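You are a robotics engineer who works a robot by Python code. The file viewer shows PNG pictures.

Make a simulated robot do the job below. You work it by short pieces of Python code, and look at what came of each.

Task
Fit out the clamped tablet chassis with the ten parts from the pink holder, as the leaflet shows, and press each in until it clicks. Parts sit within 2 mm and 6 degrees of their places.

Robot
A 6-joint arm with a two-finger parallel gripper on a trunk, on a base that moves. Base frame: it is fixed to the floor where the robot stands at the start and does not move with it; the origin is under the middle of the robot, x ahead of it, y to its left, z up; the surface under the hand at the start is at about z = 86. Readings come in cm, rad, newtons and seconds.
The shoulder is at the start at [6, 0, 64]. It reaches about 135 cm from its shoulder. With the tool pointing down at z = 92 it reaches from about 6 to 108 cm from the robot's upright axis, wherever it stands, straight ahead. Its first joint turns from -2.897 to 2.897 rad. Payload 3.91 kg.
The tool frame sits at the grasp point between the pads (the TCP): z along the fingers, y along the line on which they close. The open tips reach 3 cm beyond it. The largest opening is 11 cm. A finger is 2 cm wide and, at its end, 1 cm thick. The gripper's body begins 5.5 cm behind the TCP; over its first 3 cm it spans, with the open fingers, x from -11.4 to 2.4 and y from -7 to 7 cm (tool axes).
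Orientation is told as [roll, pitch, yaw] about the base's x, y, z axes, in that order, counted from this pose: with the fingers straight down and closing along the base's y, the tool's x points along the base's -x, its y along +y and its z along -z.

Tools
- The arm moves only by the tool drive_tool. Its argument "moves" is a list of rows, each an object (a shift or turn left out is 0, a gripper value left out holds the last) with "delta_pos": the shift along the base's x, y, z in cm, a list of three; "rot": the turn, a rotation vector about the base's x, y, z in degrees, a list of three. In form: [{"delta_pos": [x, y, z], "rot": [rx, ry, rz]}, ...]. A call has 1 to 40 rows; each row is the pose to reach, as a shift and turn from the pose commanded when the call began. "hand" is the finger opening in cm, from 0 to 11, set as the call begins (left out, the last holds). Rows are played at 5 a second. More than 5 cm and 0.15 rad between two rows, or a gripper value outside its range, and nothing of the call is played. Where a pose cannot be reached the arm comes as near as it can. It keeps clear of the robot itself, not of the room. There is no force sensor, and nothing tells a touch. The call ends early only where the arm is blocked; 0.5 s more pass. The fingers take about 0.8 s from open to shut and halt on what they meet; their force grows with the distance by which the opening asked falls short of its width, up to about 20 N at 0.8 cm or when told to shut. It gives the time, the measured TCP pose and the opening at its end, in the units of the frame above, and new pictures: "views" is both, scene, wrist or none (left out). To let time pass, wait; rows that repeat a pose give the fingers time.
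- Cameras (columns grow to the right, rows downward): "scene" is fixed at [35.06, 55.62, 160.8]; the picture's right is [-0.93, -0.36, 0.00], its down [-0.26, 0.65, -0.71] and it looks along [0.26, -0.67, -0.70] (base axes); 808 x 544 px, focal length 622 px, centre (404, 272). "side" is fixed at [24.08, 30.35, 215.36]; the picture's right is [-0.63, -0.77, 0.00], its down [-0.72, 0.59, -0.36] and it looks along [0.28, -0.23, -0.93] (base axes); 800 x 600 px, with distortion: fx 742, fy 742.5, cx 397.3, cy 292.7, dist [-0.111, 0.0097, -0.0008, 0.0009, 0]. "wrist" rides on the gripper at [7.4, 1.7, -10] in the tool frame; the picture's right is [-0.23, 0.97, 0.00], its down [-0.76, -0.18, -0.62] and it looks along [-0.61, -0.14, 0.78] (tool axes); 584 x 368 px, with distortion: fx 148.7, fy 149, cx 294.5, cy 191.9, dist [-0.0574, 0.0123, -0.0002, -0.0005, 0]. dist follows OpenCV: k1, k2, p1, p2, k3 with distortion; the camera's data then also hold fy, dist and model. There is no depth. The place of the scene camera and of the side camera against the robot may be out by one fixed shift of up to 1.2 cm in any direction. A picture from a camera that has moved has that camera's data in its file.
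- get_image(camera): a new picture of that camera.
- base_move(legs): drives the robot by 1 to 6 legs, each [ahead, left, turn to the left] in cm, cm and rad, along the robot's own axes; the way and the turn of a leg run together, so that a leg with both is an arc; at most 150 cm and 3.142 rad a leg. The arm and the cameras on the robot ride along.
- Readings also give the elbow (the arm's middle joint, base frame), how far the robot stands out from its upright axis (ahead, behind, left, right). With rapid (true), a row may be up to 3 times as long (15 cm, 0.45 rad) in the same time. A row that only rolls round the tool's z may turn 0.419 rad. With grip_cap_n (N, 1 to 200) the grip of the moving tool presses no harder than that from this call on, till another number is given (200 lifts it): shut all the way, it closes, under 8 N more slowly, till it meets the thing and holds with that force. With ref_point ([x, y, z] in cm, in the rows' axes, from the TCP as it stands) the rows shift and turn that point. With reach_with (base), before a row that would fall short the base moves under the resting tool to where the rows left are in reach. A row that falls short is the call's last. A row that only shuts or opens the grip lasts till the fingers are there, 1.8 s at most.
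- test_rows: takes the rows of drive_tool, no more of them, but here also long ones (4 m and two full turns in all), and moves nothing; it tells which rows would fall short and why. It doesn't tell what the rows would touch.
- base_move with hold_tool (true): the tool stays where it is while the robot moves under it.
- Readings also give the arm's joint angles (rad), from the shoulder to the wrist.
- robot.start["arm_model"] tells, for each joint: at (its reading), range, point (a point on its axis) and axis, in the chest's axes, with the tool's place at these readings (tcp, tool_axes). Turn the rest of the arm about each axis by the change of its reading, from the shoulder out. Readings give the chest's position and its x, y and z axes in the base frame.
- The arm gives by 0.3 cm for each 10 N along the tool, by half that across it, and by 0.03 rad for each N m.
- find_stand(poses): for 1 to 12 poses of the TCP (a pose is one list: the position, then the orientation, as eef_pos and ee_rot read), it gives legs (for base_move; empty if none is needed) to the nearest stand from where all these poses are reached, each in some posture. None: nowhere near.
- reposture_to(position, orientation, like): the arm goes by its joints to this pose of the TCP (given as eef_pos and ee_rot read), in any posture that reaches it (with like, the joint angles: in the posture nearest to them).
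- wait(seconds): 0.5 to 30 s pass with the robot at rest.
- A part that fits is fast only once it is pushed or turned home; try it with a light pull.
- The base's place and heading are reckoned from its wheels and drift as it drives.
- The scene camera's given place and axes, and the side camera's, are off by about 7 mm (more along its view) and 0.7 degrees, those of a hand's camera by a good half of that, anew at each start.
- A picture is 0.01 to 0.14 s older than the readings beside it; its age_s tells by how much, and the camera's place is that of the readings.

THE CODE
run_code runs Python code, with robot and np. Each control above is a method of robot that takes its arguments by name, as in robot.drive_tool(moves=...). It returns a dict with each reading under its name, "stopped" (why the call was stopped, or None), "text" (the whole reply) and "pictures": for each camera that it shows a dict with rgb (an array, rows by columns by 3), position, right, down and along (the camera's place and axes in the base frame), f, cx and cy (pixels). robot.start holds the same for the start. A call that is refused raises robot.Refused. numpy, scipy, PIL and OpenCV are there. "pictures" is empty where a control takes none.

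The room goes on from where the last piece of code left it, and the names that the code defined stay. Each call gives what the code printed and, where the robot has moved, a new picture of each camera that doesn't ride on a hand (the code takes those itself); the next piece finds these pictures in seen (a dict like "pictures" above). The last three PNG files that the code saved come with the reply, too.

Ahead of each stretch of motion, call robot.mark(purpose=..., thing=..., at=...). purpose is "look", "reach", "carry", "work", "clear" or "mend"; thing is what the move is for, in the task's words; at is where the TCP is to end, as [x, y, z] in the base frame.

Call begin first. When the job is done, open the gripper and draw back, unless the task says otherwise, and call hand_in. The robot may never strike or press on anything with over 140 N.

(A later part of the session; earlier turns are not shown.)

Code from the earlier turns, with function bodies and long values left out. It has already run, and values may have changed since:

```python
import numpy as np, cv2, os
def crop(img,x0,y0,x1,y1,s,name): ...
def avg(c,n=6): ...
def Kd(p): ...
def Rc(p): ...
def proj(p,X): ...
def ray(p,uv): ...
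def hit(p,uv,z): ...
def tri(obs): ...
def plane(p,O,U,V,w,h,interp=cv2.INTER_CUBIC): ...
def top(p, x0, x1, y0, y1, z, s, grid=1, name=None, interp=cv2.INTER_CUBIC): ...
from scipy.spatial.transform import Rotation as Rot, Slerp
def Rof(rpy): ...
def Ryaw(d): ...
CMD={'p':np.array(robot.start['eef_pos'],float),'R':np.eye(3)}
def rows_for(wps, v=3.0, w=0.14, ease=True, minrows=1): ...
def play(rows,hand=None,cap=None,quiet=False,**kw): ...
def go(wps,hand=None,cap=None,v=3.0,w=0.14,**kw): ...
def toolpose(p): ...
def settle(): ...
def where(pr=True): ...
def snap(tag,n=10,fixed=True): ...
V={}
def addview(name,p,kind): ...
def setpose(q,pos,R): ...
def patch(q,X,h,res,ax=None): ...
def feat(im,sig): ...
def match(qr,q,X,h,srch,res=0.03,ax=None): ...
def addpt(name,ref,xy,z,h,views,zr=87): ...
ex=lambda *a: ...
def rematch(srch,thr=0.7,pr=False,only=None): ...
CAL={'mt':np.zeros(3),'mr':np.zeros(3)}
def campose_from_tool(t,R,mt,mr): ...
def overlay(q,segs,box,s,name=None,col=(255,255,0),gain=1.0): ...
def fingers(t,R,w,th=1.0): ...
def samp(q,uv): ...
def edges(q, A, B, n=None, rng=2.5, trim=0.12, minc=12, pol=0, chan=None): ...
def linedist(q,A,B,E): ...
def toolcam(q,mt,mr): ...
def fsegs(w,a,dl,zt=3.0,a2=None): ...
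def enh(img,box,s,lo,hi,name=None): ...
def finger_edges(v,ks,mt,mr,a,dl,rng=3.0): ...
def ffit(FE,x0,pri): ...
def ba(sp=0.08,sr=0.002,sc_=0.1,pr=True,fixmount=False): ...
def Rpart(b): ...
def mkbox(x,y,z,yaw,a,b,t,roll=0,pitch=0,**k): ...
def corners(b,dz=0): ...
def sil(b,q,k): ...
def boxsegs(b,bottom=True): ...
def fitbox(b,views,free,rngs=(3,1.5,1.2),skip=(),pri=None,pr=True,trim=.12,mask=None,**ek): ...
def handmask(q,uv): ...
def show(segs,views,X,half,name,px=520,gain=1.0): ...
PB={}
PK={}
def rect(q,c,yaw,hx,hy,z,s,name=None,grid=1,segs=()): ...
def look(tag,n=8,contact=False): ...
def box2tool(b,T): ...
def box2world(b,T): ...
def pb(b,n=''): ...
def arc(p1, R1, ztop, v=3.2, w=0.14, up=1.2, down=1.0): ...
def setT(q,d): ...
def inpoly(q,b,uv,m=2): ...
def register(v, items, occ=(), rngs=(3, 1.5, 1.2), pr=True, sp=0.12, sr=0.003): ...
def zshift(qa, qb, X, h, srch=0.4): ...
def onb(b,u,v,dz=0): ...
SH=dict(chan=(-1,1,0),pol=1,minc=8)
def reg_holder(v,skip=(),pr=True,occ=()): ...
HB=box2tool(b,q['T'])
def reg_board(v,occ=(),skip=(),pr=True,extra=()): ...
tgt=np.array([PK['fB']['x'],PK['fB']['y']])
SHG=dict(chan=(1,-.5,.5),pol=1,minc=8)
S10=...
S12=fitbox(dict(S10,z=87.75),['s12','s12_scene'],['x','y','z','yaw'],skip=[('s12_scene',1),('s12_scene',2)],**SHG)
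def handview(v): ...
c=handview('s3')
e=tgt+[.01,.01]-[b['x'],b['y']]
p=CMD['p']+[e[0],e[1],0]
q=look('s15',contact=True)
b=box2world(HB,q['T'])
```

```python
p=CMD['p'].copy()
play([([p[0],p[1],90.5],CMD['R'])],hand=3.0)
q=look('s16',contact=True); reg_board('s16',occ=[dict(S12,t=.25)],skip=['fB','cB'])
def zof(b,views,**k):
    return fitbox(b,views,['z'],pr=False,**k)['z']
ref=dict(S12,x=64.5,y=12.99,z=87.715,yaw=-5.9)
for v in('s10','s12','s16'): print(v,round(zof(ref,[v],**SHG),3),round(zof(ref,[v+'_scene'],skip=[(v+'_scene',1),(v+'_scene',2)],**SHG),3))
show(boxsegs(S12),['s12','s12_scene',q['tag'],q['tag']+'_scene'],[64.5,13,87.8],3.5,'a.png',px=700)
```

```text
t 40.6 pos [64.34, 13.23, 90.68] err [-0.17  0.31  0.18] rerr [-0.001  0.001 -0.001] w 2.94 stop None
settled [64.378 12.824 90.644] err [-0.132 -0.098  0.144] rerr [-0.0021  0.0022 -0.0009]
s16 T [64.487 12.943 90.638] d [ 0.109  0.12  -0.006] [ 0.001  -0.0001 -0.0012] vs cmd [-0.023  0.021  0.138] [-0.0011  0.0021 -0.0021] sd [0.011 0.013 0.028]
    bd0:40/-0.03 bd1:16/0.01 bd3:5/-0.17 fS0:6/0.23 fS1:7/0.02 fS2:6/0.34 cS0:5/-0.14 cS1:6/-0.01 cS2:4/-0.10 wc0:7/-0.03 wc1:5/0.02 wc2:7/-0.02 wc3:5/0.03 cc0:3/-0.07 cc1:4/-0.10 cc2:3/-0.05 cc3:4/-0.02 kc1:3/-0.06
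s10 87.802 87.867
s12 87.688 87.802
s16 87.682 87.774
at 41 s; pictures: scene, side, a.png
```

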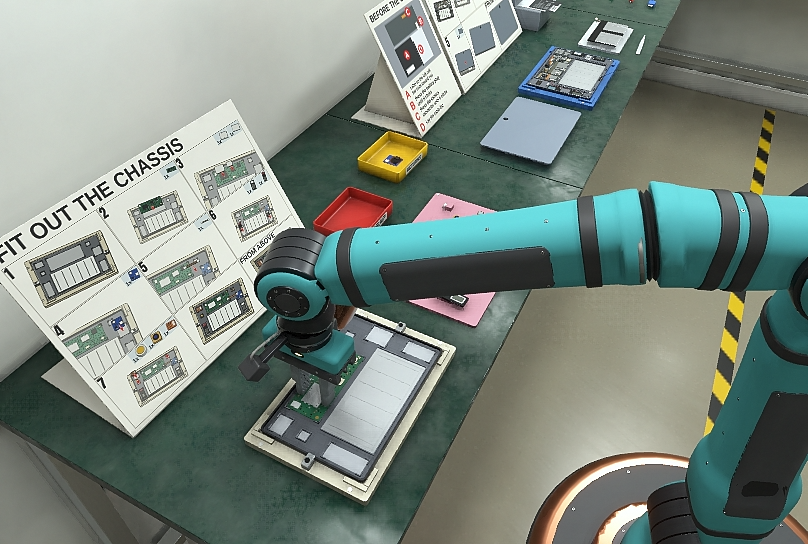

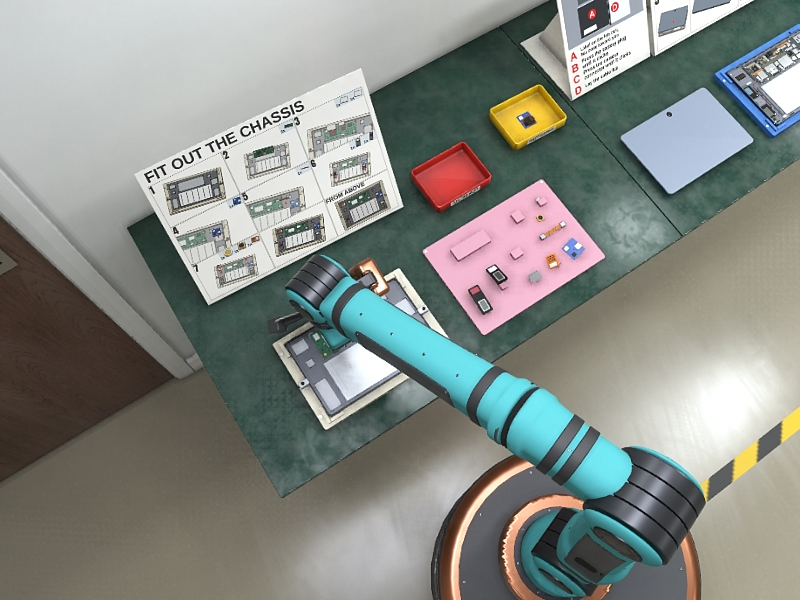

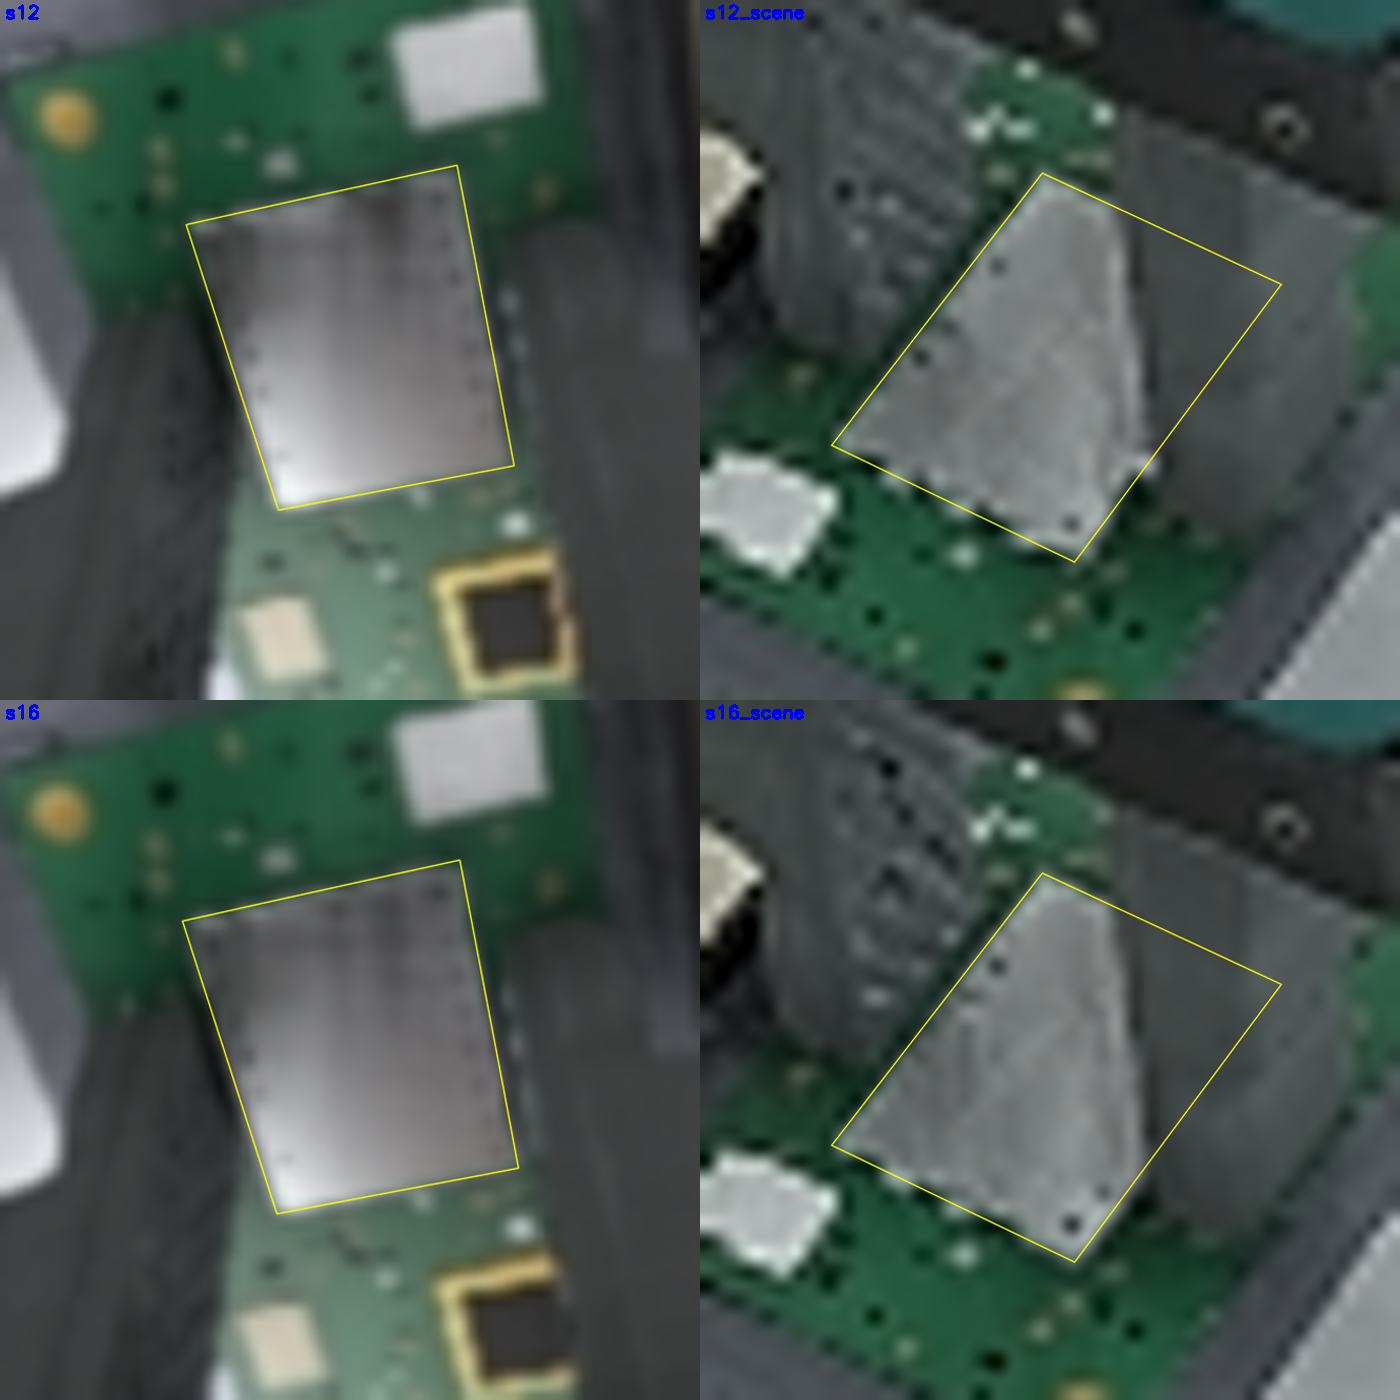

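```python
play([(CMD['p'],CMD['R'])],hand=2.2,cap=1)
go([(CMD['p']+[-.03,-.03,.3],CMD['R']),(CMD['p']+[-.05,-.06,.8],CMD['R'])])
q=look('s17'); reg_board('s17',occ=[dict(S12,t=.25)],skip=['fB','cB'])
print(round(zof(ref,['s17'],**SHG),3))
show(boxsegs(S12),[q['tag'],q['tag']+'_scene'],[64.5,13,87.8],3.5,'a.png',px=700)
```

```text
t 42.5 pos [64.36, 13.23, 90.68] err [-0.15  0.31  0.18] rerr [-0.003  0.002  0.001] w 2.58 stop None
t 43.5 pos [64.33, 13.03, 91.42] err [-0.13  0.17  0.12] rerr [-0.005  0.003  0.001] w 2.17 stop None
settled [64.34  12.943 91.463] err [-0.12   0.081  0.163] rerr [-0.0042  0.004  -0.0008]
s17 T [64.451 12.926 91.403] d [ 0.111 -0.016 -0.06 ] [-0.0004 -0.0002 -0.0005] vs cmd [-0.009  0.064  0.103] [-0.0046  0.0037 -0.0013] sd [0.014 0.016 0.04 ]
    bd0:39/0.04 bd1:17/0.15 bd3:12/-0.01 fS1:7/-0.08 cS1:6/-0.05 wc0:7/-0.08 wc1:5/0.09 wc2:6/0.00 wc3:5/0.05 cc2:3/-0.09 cc3:4/-0.01
87.683
at 44 s; pictures: scene, side, a.png
```

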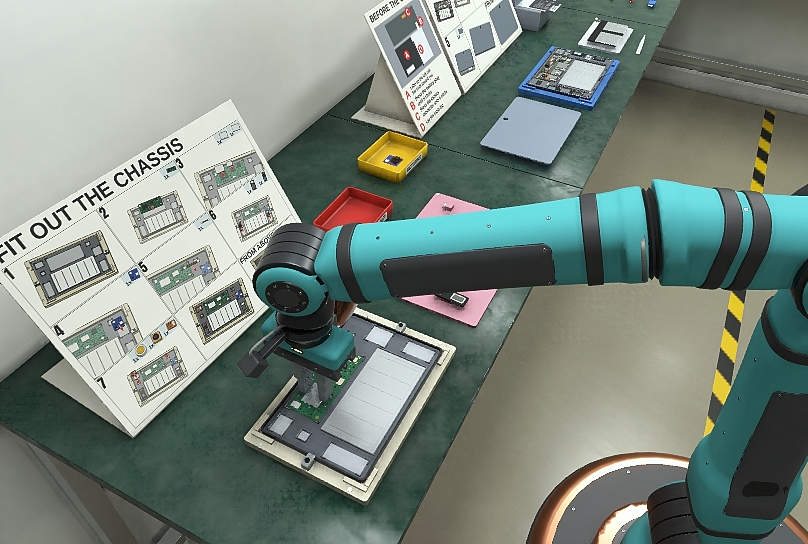

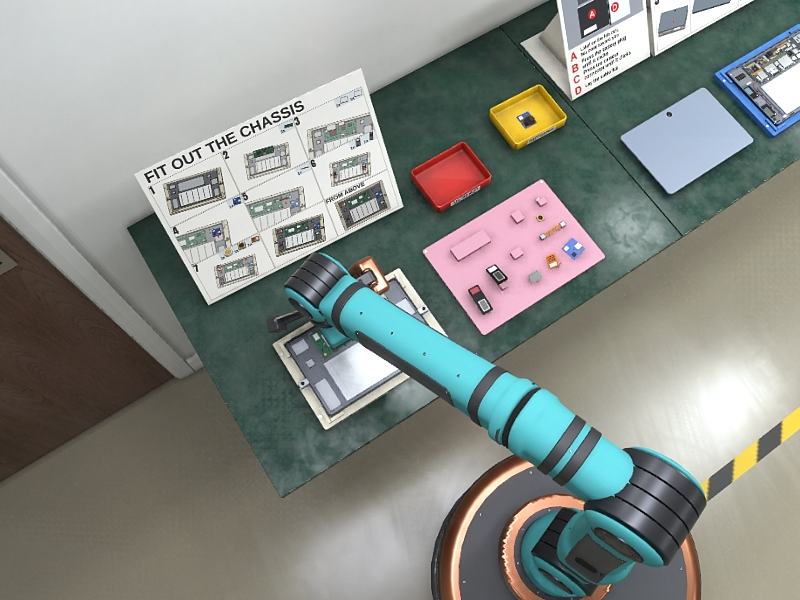

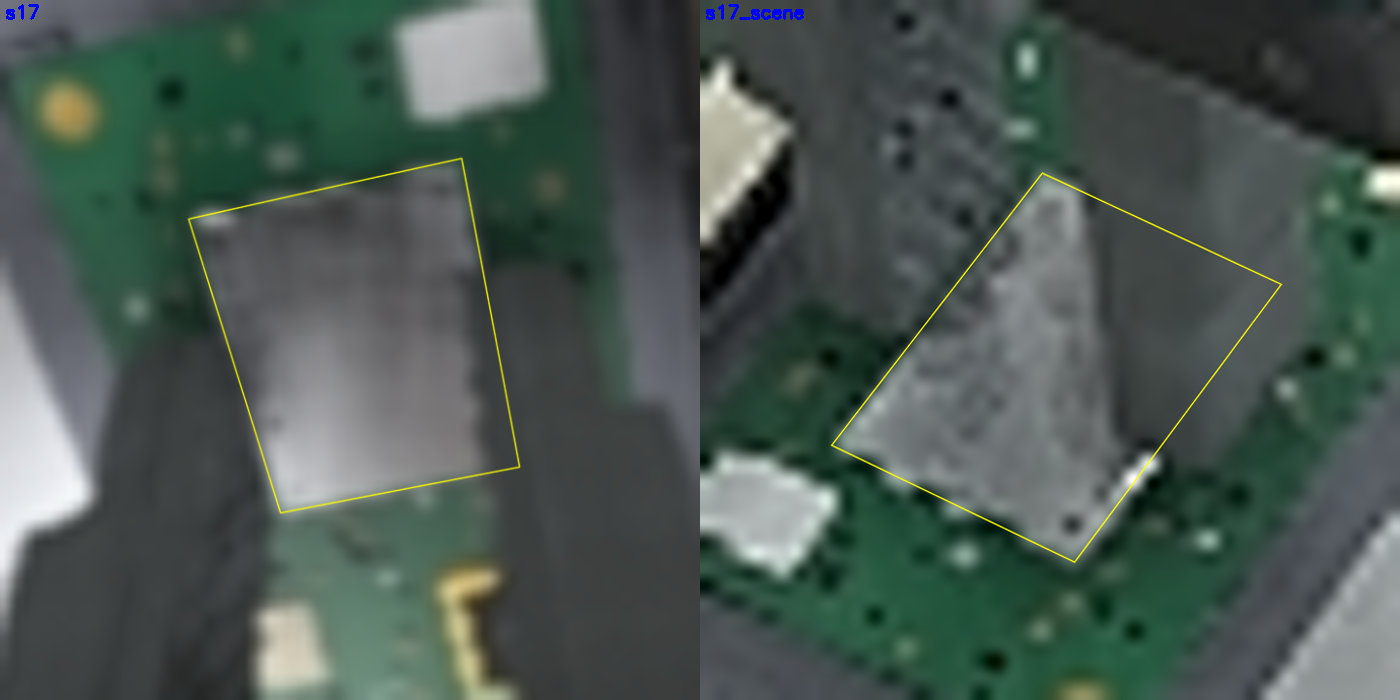

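```python
PK['shB']=dict(ref,z=87.69,t=.23)
PB['shS']=fitbox(dict(PB['shS'],t=0,z=87.33),['scene','side','w1','w2','s1','s2','s3'],['x','y','z','yaw','a','b'],**SH)
x,y=PB['shS']['x'],PB['shS']['y']
robot.mark(purpose='reach',thing='small shield',at=[x,y,90.2])
rows=arc([x-.03,y+.07,90.7],Ryaw(-95.9),93.8,v=3.8)+[(np.array([x-.03,y+.07,90.1]),Ryaw(-95.9))]
play(rows,hand=2.8,cap=12)
q=look('t1'); reg_holder('t1',skip=['spL'])
b=fitbox(PB['shS'],['t1'],['x','y','z','yaw'],pri={'z':.03},**SH); pb(box2tool(b,q['T']),'hand')
show(boxsegs(b),['t1','t1_scene'],[x,y,87.4],3.5,'a.png',px=840)
crop(q['rgb'],0,0,584,368,3,'b.png')
```

```text
x=50.053±0.008 y=-23.715±0.007 z=87.339±0.014 yaw=-5.556±0.435 a=1.824±0.011 b=2.212±0.010
    scene0:6/0.22 scene1:5/0.10 scene2:6/0.00 scene3:5/0.06 side0:6/0.19 side1:7/0.14 side2:6/-0.24 side3:7/-0.08 w10:10/-0.04 w11:11/-0.21 w12:9/0.10 w13:10/0.04 w20:9/-0.05 w21:10/0.18 w22:8/0.05 w23:10/0.21 s10:10/0.15 s11:12/-0.11 s12:9/-0.05 s13:12/0.06 s20:11/-0.45 s21:13/-0.16 s22:9/0.42 s23:12/-0.26 s30:11/0.02 s31:13/0.16 s32:10/-0.12 s33:13/-0.08
t 47.9 pos [50.06, -23.53, 90.42] err [0.04 0.12 0.32] rerr [-0.002 -0.003 -0.   ] w 2.79 stop None
settled [ 50.109 -23.727  90.394] err [ 0.086 -0.081  0.294] rerr [-0.0011 -0.0027 -0.0006]
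t1 T [ 50.081 -23.705  90.331] d [-0.028  0.021 -0.063] [ 0.0007  0.0003 -0.0014] vs cmd [ 0.058 -0.06   0.231] [-0.0004 -0.0025 -0.002 ] sd [0.017 0.015 0.025]
    plate1:18/0.06 plate3:23/0.05 spR0:37/0.16 spR1:23/-0.14 spR2:34/0.07 spR3:23/-0.19
x=50.023±0.010 y=-23.721±0.017 z=87.347±0.028 yaw=-6.884±0.844
    t10:12/0.07 t11:5/0.01 t12:11/0.18 t13:13/0.07
hand x=0.021 y=-0.064 z=-2.984 yaw=89.130 roll=0.009 pitch=0.144 a=1.824 b=2.212 t=0.000
at 48 s; pictures: scene, side, a.png, b.png
```

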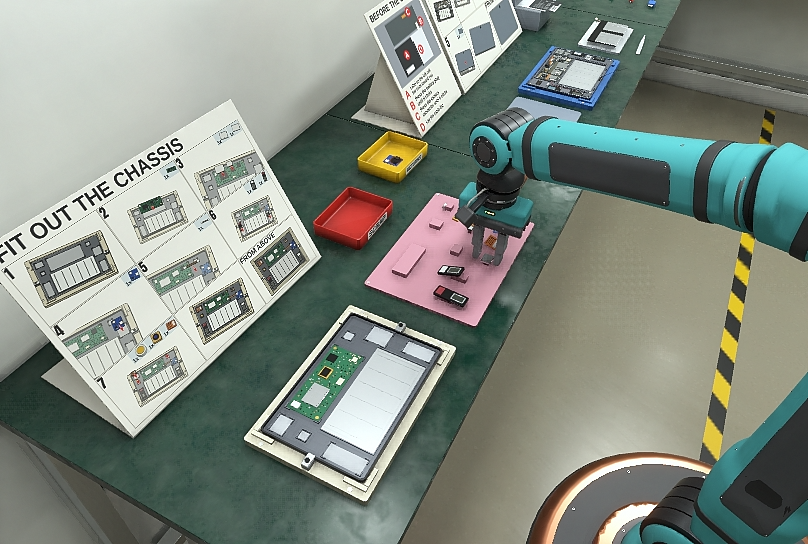

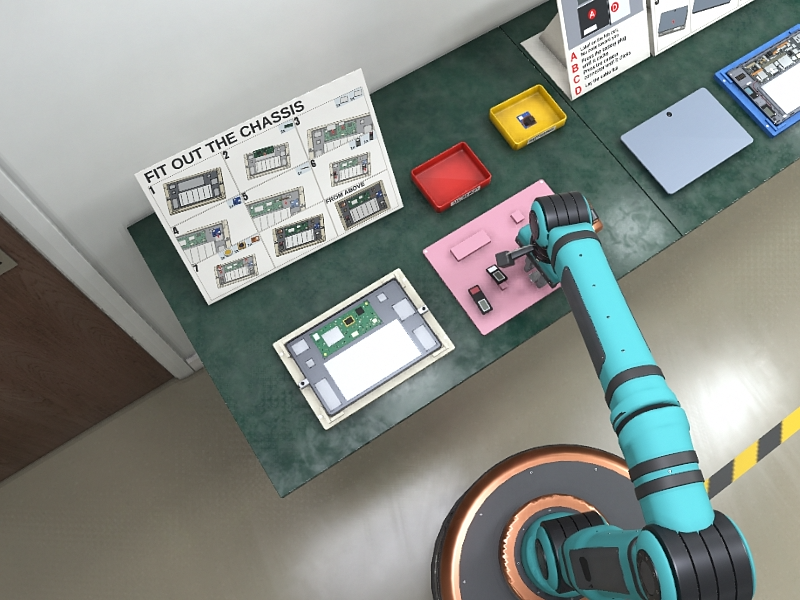

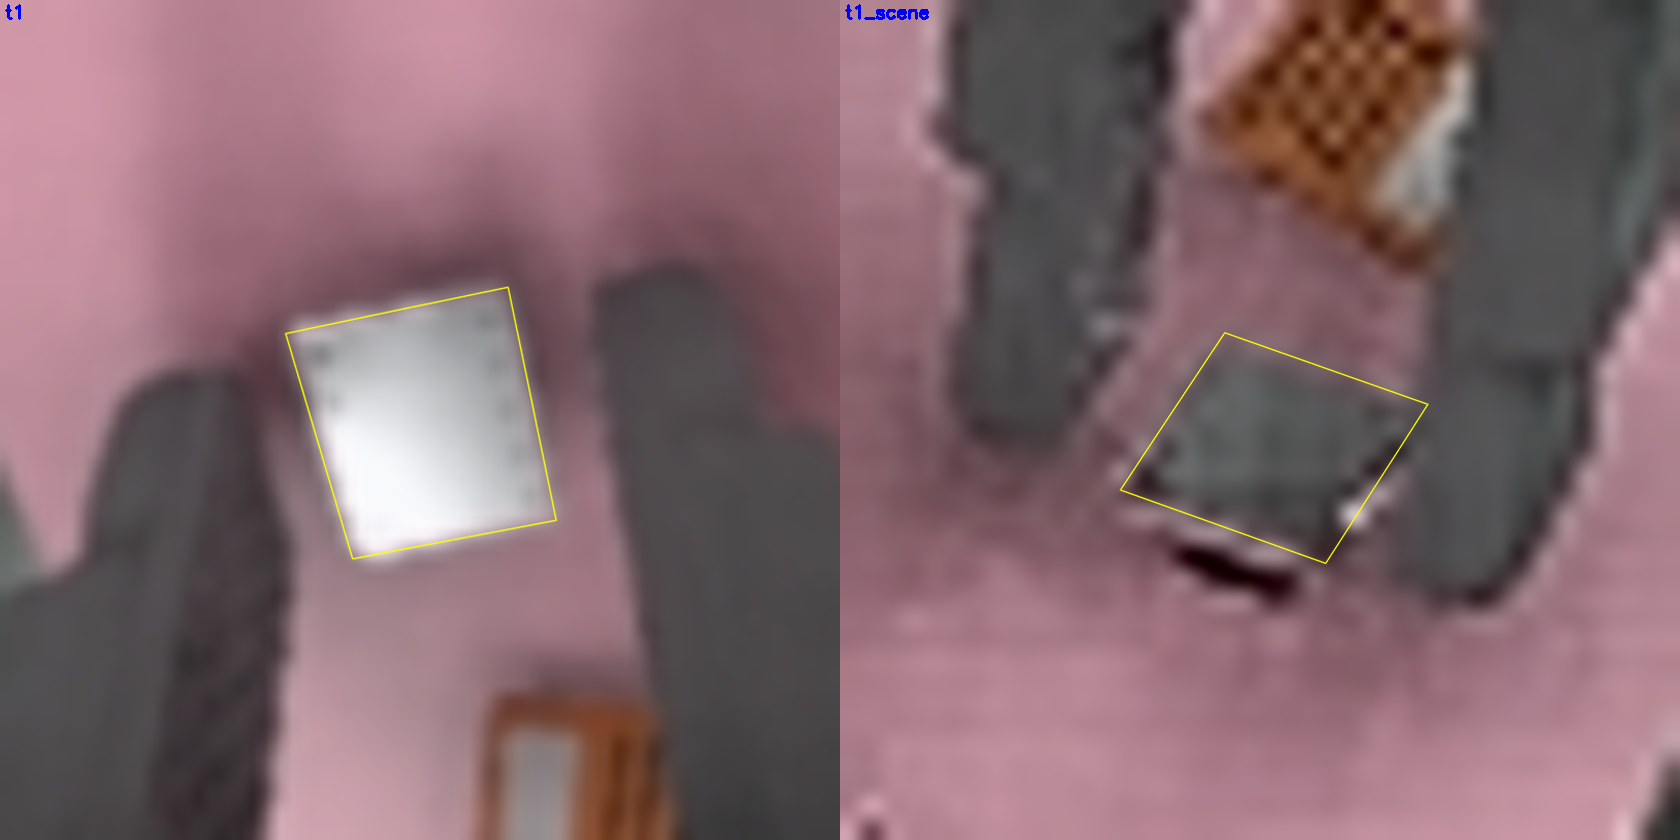

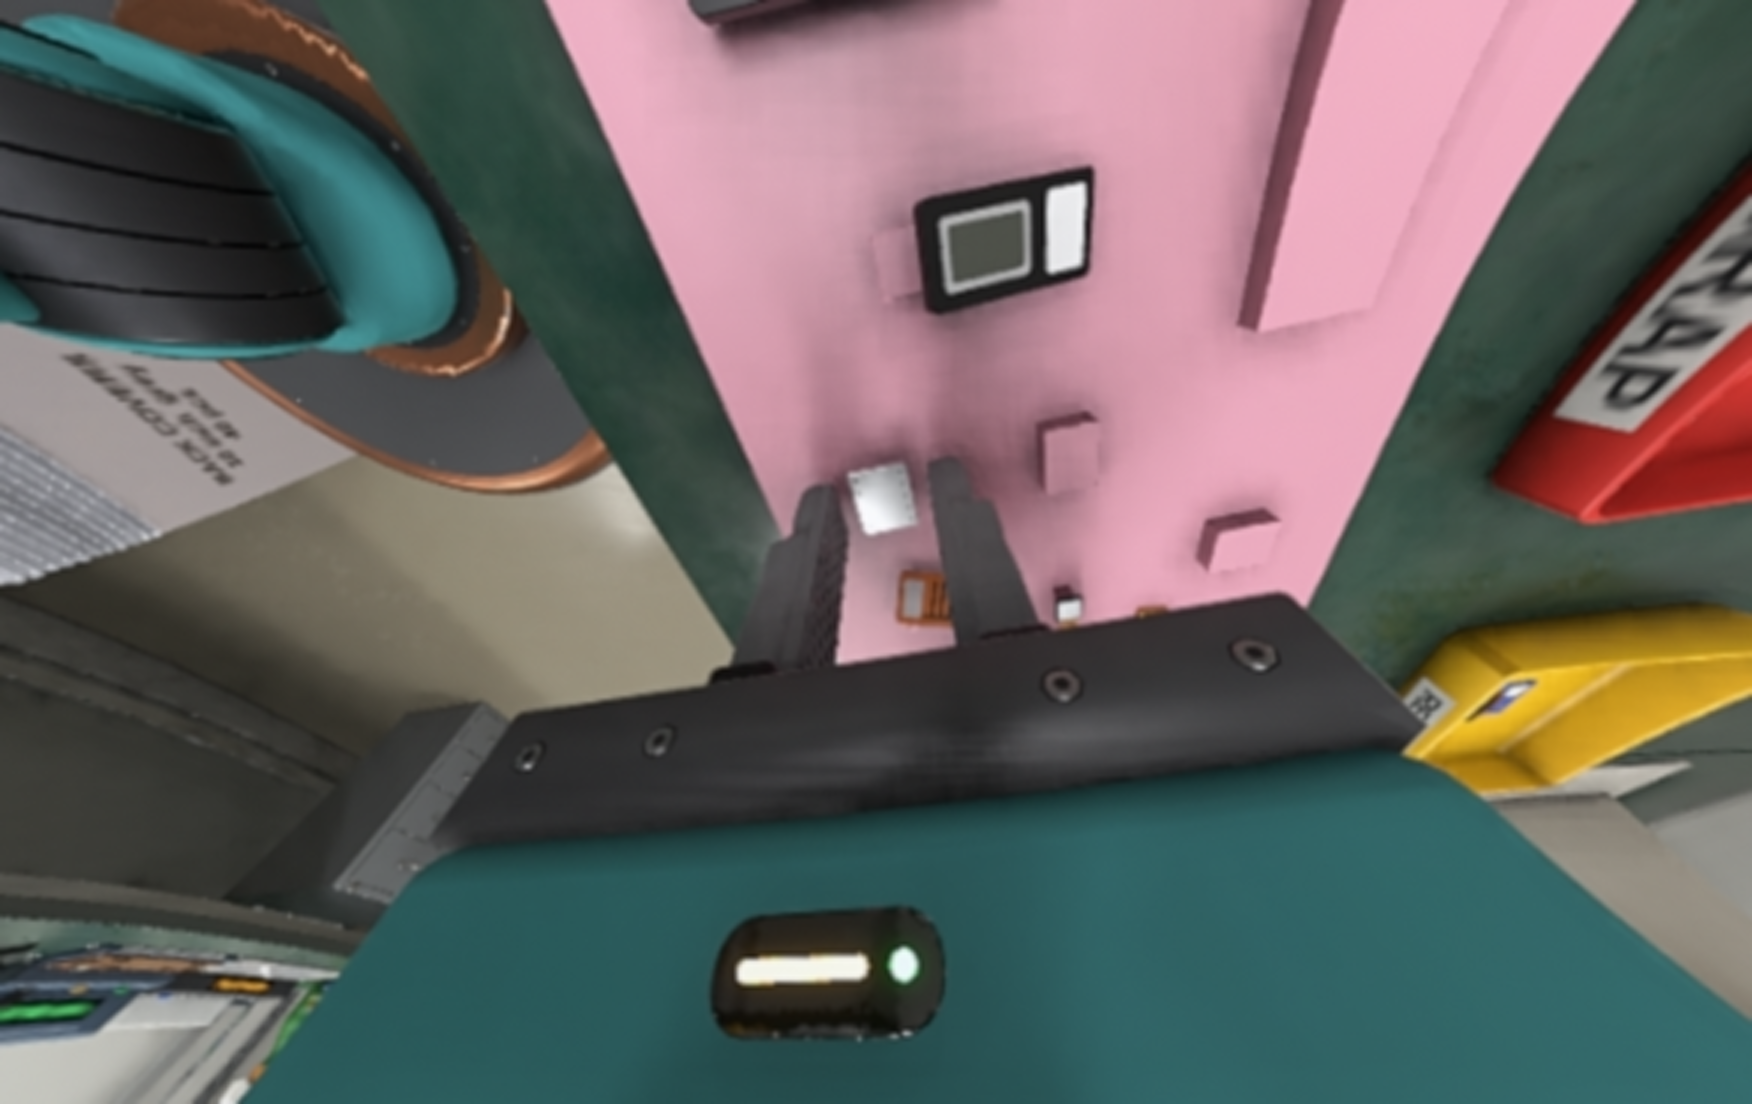

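```python
go([(CMD['p']+[-.04,0,-.14],CMD['R'])])
play([(CMD['p'],CMD['R'])],hand=0,cap=12)
q=look('t2'); reg_holder('t2',skip=['spL'])
def fit_in_hand(v,hb,free=('x','z'),pri=None,**k):
    c=handview(v); c['hm']=np.zeros((368,584),bool) if k.pop('nomask',False) else V[v].get('hm',None)
    if c['hm'] is None: del c['hm']
    return fitbox(hb,[c],list(free),pri=pri or {'z':.03},**k)
HB=box2tool(PB['shS'],q['T']); HB.update(y=0,yaw=90,roll=0,pitch=0); pb(HB,'expected')
HB=fit_in_hand('t2',HB,skip=[('t2',1),('t2',3)],**SH)
show(boxsegs(box2world(HB,q['T'])),['t2','t2_scene'],[x,y,87.4],3.5,'a.png',px=840)
```

```text
t 48.3 pos [49.97, -23.48, 90.35] err [-0.01  0.17  0.39] rerr [-0.002 -0.003 -0.   ] w 2.79 stop None
t 49.4 pos [49.93, -23.46, 90.33] err [-0.05  0.19  0.37] rerr [-0.    -0.001 -0.   ] w 1.78 stop None
settled [ 49.909 -23.746  90.279] err [-0.074 -0.101  0.319] rerr [ 0.0008  0.0009 -0.0011]
t2 T [ 49.991 -23.655  90.199] d [ 0.082  0.091 -0.081] [ 0.0006 -0.0008 -0.0012] vs cmd [ 0.008 -0.01   0.239] [ 0.0014  0.0002 -0.0023] sd [0.016 0.016 0.025]
    plate1:18/0.08 plate3:23/0.02 spR0:38/0.14 spR1:24/-0.14 spR2:34/0.13 spR3:23/-0.17
expected x=0.057 y=0.000 z=-2.859 yaw=90.000 roll=0.000 pitch=0.000 a=1.824 b=2.212 t=0.000
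x=0.040±0.018 z=-2.853±0.029
    t20:12/0.07 t22:9/0.06
at 49 s; pictures: scene, side, a.png
```

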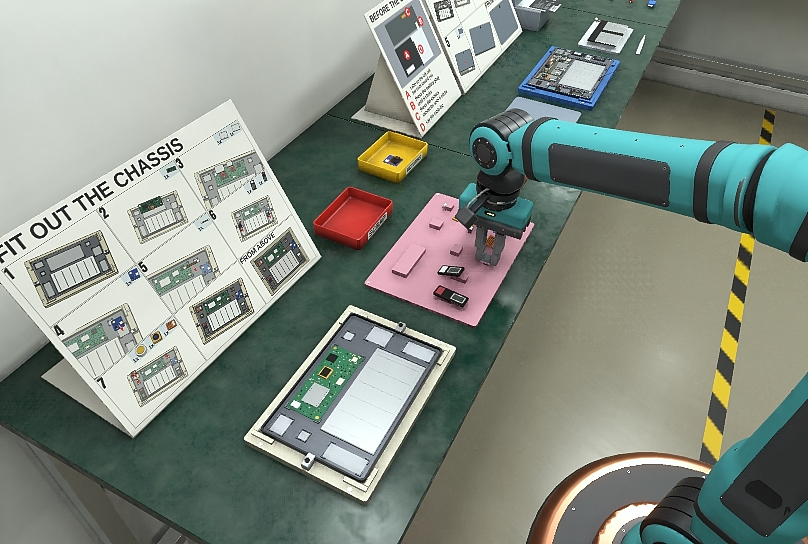

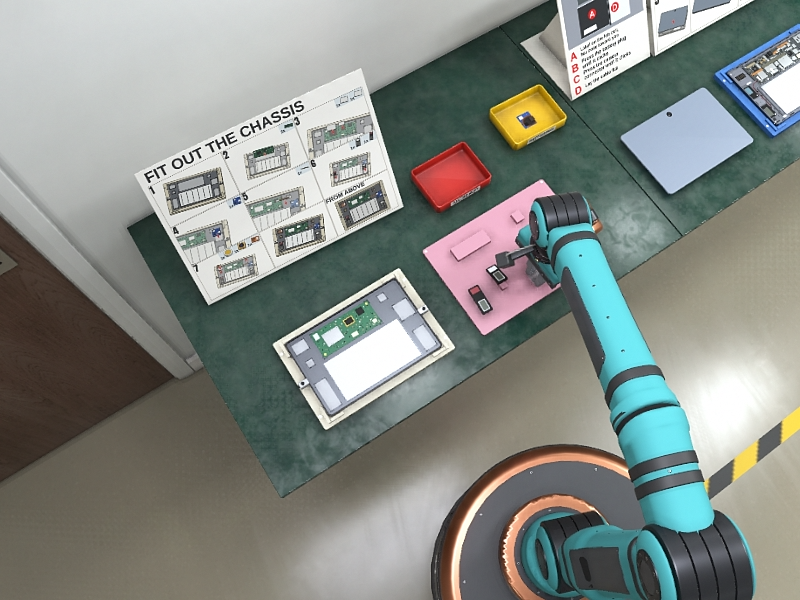

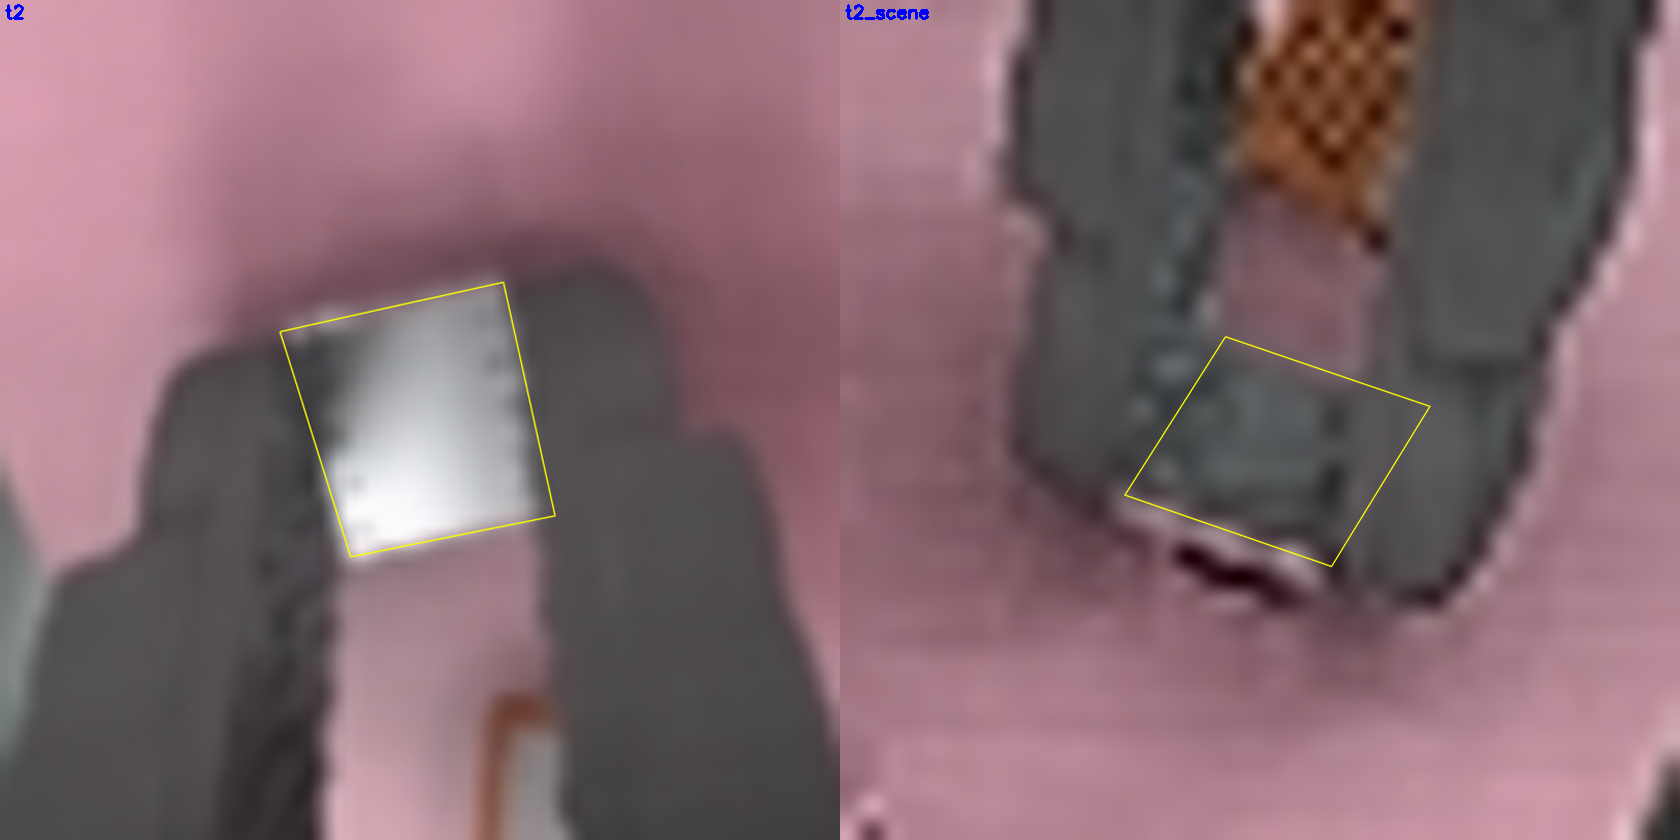

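```python
def pose_for(tb,hb):
    R=Rpart(tb)@Rpart(hb).T
    return np.array([tb[k] for k in 'xyz'])-R@np.array([hb[k] for k in 'xyz']),R
def offs(b,tb):
    e=np.array([tb[k]-b[k] for k in 'xyz']); r=Rot.from_matrix(Rpart(tb)@Rpart(b).T).as_rotvec(degrees=True)
    print('to go',e.round(3),'deg',r.round(2)); return e,r
TG=dict(HB,x=PK['fS']['x']+.005,y=PK['fS']['y']+.005,z=87.69,yaw=-5.9,roll=0,pitch=0)
p,R=pose_for(TG,HB); print(p)
robot.mark(purpose='carry',thing='small shield',at=[float(a) for a in p])
play(arc(p+[.03,-.02,.8],R,93.8,v=3.8)+[(p+[.03,-.02,.35],R)])
q=look('t3')
def reg2(v,hb,t=.25,extra=()):
    return reg_board(v,occ=[dict(box2world(hb,V[v]['T']),t=t)] if hb else [],skip=['fB','cB','fS','cS'],extra=list(extra))
reg2('t3',HB)
h=fit_in_hand('t3',HB,skip=[('t3',1),('t3',3)],**SHG)
b=box2world(HB,q['T']); e,r=offs(b,TG)
show(boxsegs(b)+[(s,(255,0,0)) for s in boxsegs(PK['fS'])],['t3','t3_scene'],[65,9,87.8],3.5,'a.png',px=840)
```

```text
[64.98581456  8.95117938 90.54307709]
t 53.8 pos [64.94, 9.1, 90.91] err [-0.08  0.17  0.02] rerr [ 0.001 -0.     0.001] w 1.78 stop None
settled [64.858  8.805 90.877] err [-0.158 -0.127 -0.016] rerr [ 0.001   0.0004 -0.0006]
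t3 T [65.021  8.865 90.839] d [ 0.163  0.061 -0.038] [ 0.0007 -0.0016  0.0003] vs cmd [ 0.005 -0.066 -0.054] [ 0.0017 -0.0012 -0.0003] sd [0.014 0.011 0.021]
    bd0:40/-0.02 bd1:27/0.22 bd2:14/0.09 bd3:21/-0.03 wc0:8/-0.41 wc1:7/-0.30 wc2:8/-0.28 wc3:7/-0.10 cc0:4/0.09 cc1:5/0.18 kc0:4/0.12 kc1:6/-0.18
x=0.014±0.022 z=-2.846±0.030
    t30:9/0.65 t32:10/0.06
to go [-0.038  0.081 -0.296] deg [-0.1   0.07  0.02]
at 54 s; pictures: scene, side, a.png
```

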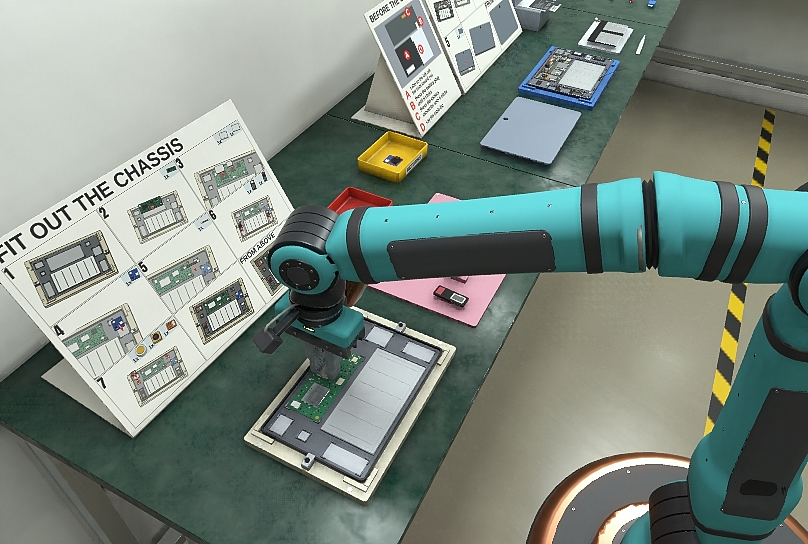

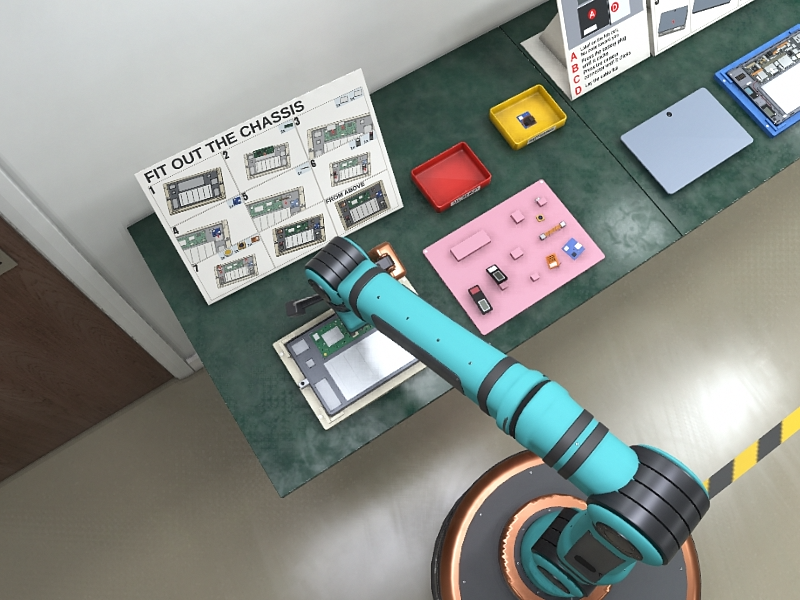

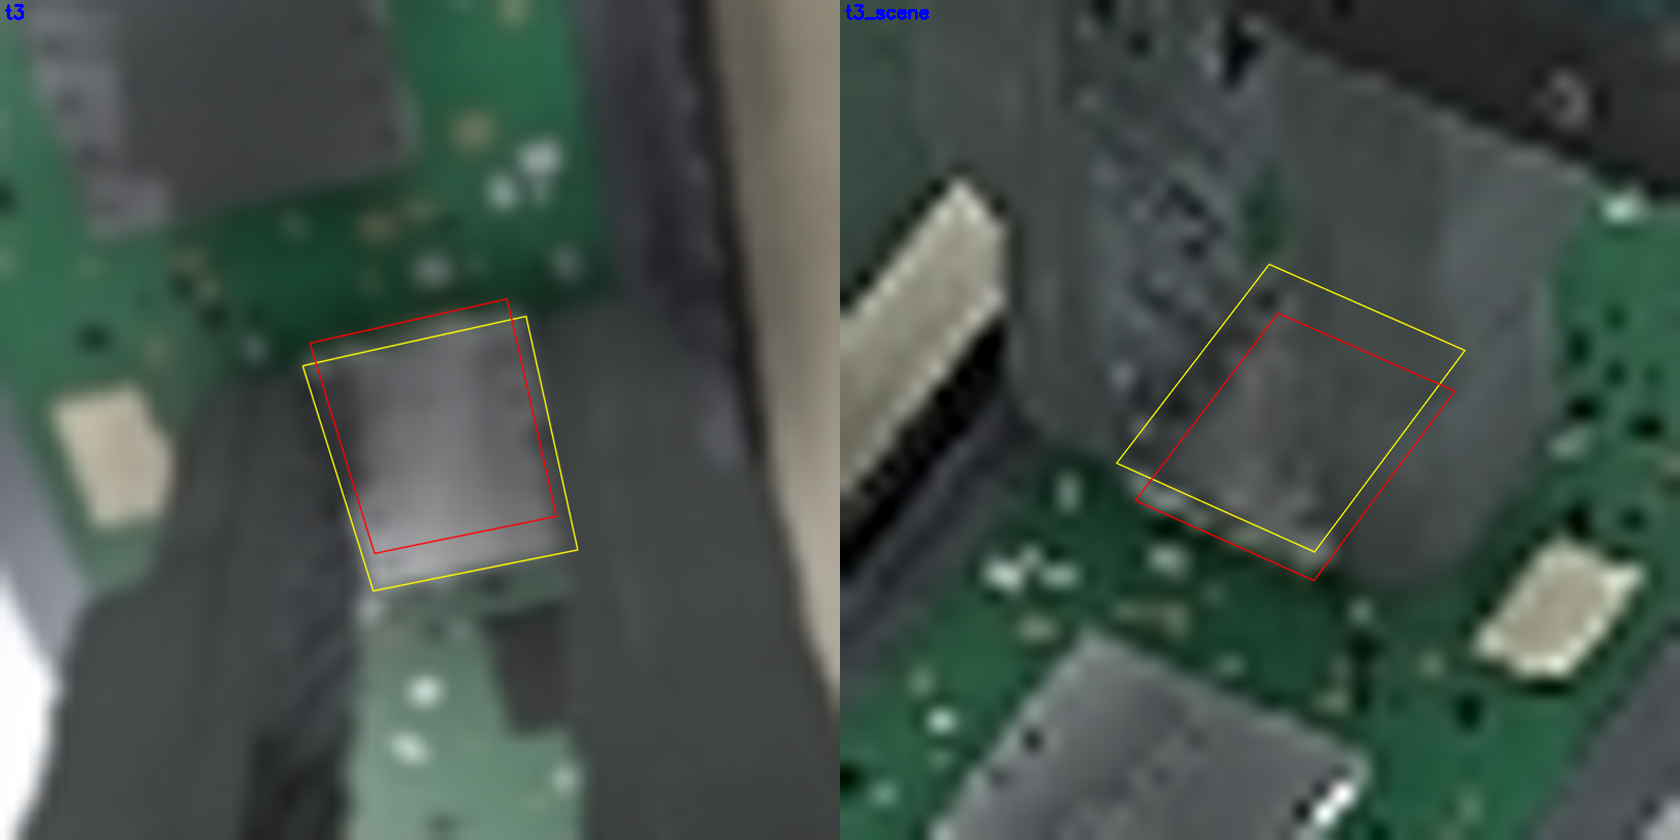

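```python
robot.mark(purpose='work',thing='small shield',at=[float(a) for a in p])
p0=CMD['p']+[-.02,.07,0]
play([(p0+[0,0,-.05],R),(p0+[0,0,-.35],R),(p0+[0,0,-.65],R),(p0+[0,0,-.95],R)])
q=look('t4',contact=True); reg2('t4',HB)
h=fit_in_hand('t4',HB,skip=[('t4',1),('t4',3)],**SHG)
b=box2world(HB,q['T']); e,r=offs(b,TG)
show(boxsegs(b)+[(s,(255,0,0)) for s in boxsegs(PK['fS'])],['t4','t4_scene'],[65,9,87.8],3.5,'a.png',px=840)
```

```text
t 54.8 pos [64.83, 9.06, 90.64] err [-0.17  0.06  0.7 ] rerr [ 0.001 -0.    -0.001] w 1.78 stop None
settled [64.903  8.988 90.63 ] err [-0.093 -0.013  0.687] rerr [ 0.0012  0.0024 -0.0013]
t4 T [64.992  8.927 90.577] d [ 0.09  -0.061 -0.053] [ 0.0006 -0.0014  0.0004] vs cmd [-0.003 -0.074  0.634] [ 0.0018  0.001  -0.0009] sd [0.013 0.011 0.018]
    bd0:40/-0.02 bd1:26/0.23 bd2:15/0.10 bd3:21/-0.05 wc0:9/-0.33 wc1:7/-0.34 wc2:8/-0.34 wc3:7/-0.12 cc0:4/0.03 cc1:5/0.09 kc0:3/0.02 kc1:6/-0.14 kc2:3/-0.04
x=0.023±0.018 z=-2.851±0.029
    t40:12/0.05 t42:10/0.03
to go [-0.004  0.019 -0.034] deg [-0.1  -0.06  0.05]
at 55 s; pictures: scene, side, a.png
```

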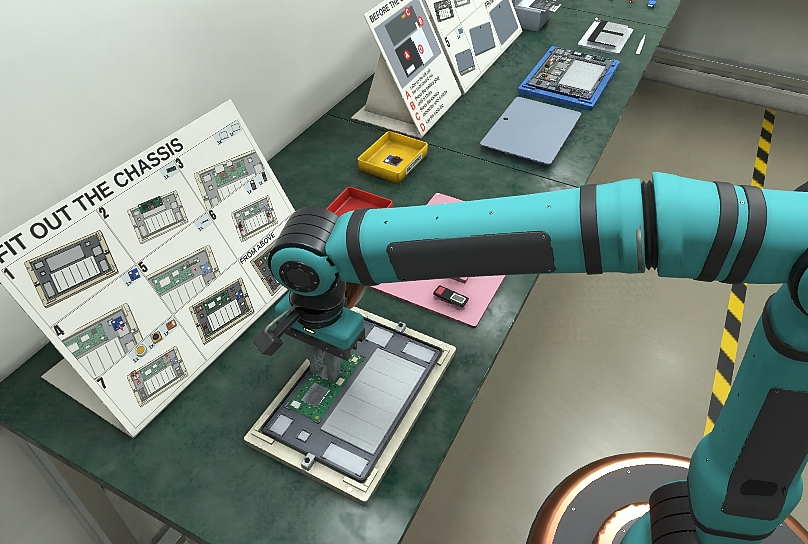

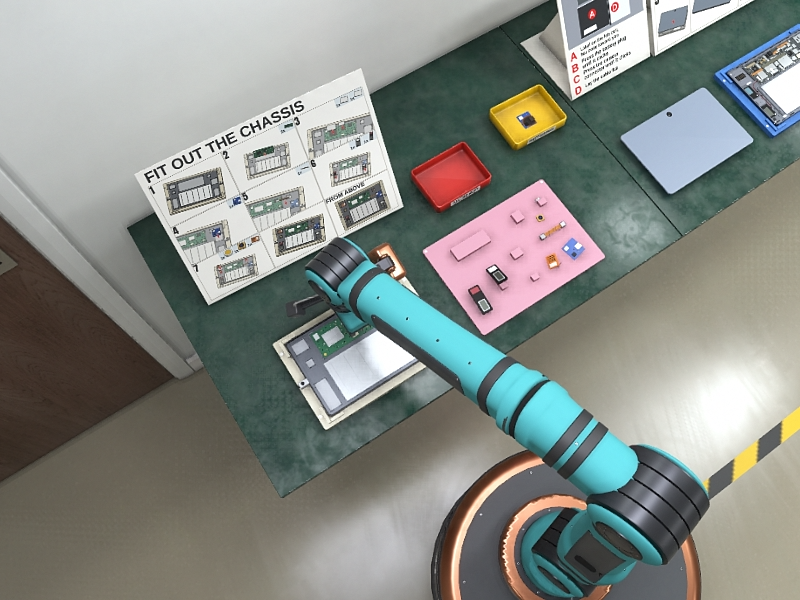

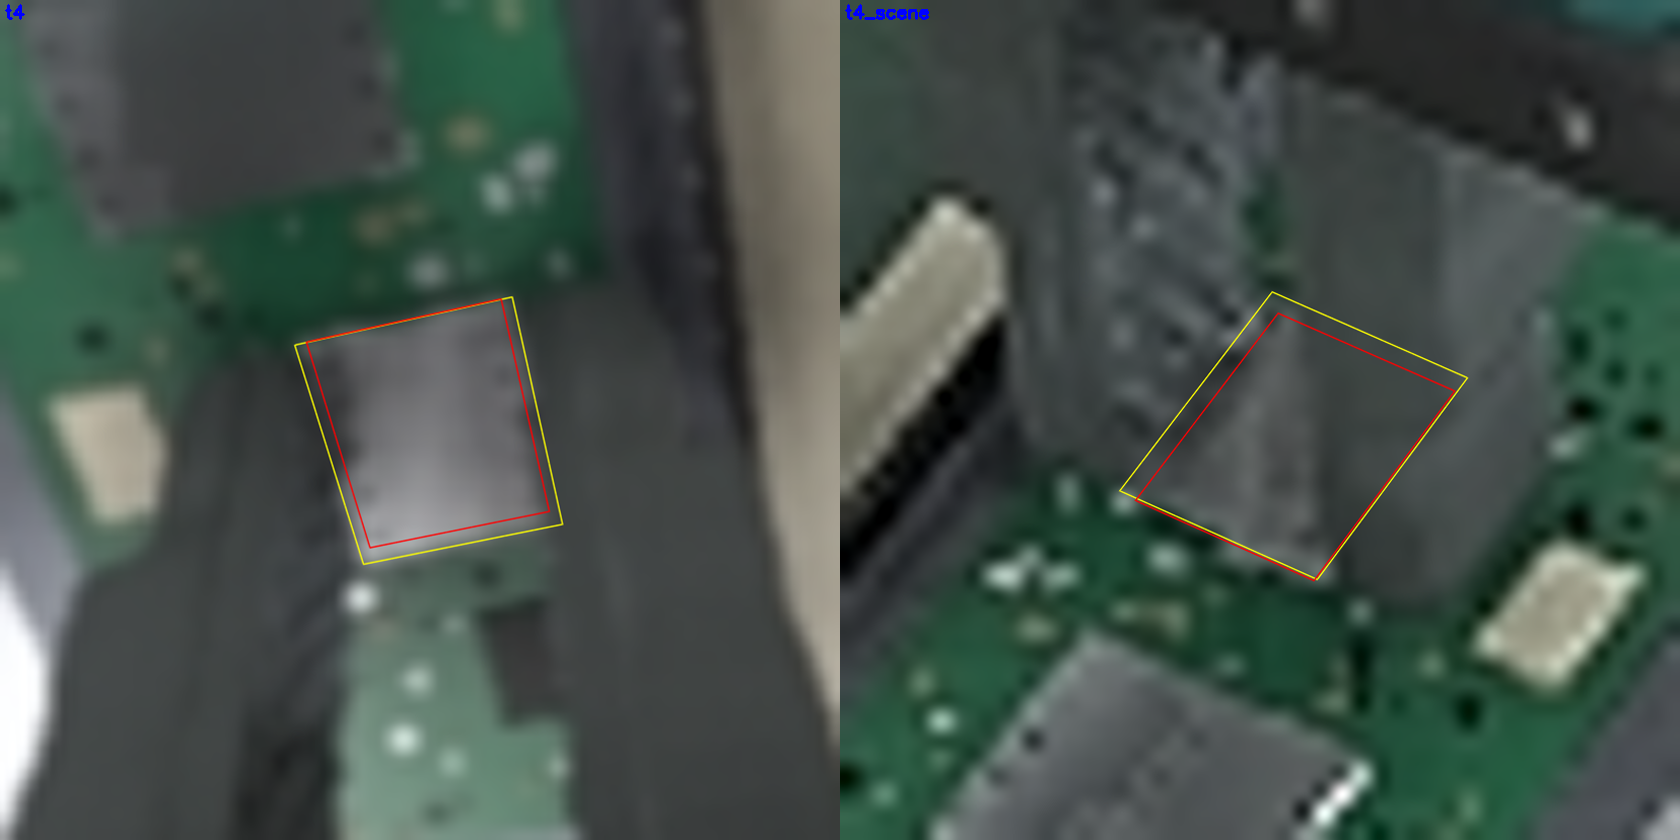

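```python
p0=CMD['p'].copy()
play([([p0[0],p0[1],90.5],R)],hand=2.15)
q=look('t5',contact=True); reg2('t5',HB)
refS=dict(TG)
for v in('t4','t5'): print(v,round(zof(refS,[v],skip=[(v,1),(v,3)],**SHG),3))
play([(CMD['p'],R)],hand=1.4,cap=1)
go([(CMD['p']+[-.02,-.02,.3],R),(CMD['p']+[-.04,-.04,.85],R)])
q=look('t6'); reg2('t6',HB)
print('t6',round(zof(refS,['t6'],skip=[('t6',1),('t6',3)],**SHG),3))
show(boxsegs(refS),['t5','t5_scene','t6','t6_scene'],[65,9,87.8],3,'a.png',px=700)
```

```text
t 55.7 pos [64.98, 9.15, 90.68] err [-0.02  0.15  0.18] rerr [ 0.001 -0.    -0.001] w 2.17 stop None
settled [64.93   8.992 90.655] err [-0.066 -0.009  0.155] rerr [-0.0003  0.0001 -0.0007]
t5 T [64.981  9.025 90.588] d [ 0.051  0.033 -0.067] [ 0.0006 -0.0012 -0.0009] vs cmd [-0.015  0.024  0.088] [ 0.0003 -0.0011 -0.0016] sd [0.013 0.011 0.018]
    bd0:40/-0.03 bd1:26/0.11 bd2:17/0.02 bd3:20/0.06 wc0:9/-0.30 wc1:7/-0.25 wc2:8/-0.28 wc3:7/-0.05 cc0:3/-0.05 cc1:5/0.08 kc0:5/0.11 kc1:6/-0.10 kc2:5/0.01
t4 87.729
t5 87.696
t 56.9 pos [64.97, 9.14, 90.68] err [-0.03  0.14  0.18] rerr [0.001 0.002 0.001] w 1.79 stop None
t 57.8 pos [64.9, 9.27, 91.32] err [-0.06  0.31 -0.03] rerr [-0.001  0.002 -0.001] w 1.79 stop None
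settled [64.972  8.989 91.344] err [ 0.016  0.028 -0.006] rerr [-0.0028  0.0042 -0.0018]
t6 T [65.043  9.027 91.366] d [0.071 0.038 0.022] [ 0.0006 -0.0008  0.0002] vs cmd [0.087 0.066 0.016] [-0.0022  0.0033 -0.0016] sd [0.015 0.013 0.025]
    bd0:40/-0.11 bd1:27/0.09 bd2:14/-0.02 bd3:22/-0.03 wc0:8/-0.35 wc1:7/-0.14 wc2:8/-0.41 wc3:7/0.02 cc0:3/0.03 cc1:5/0.10 kc1:6/-0.06
t6 87.743
at 58 s; pictures: scene, side, a.png
```

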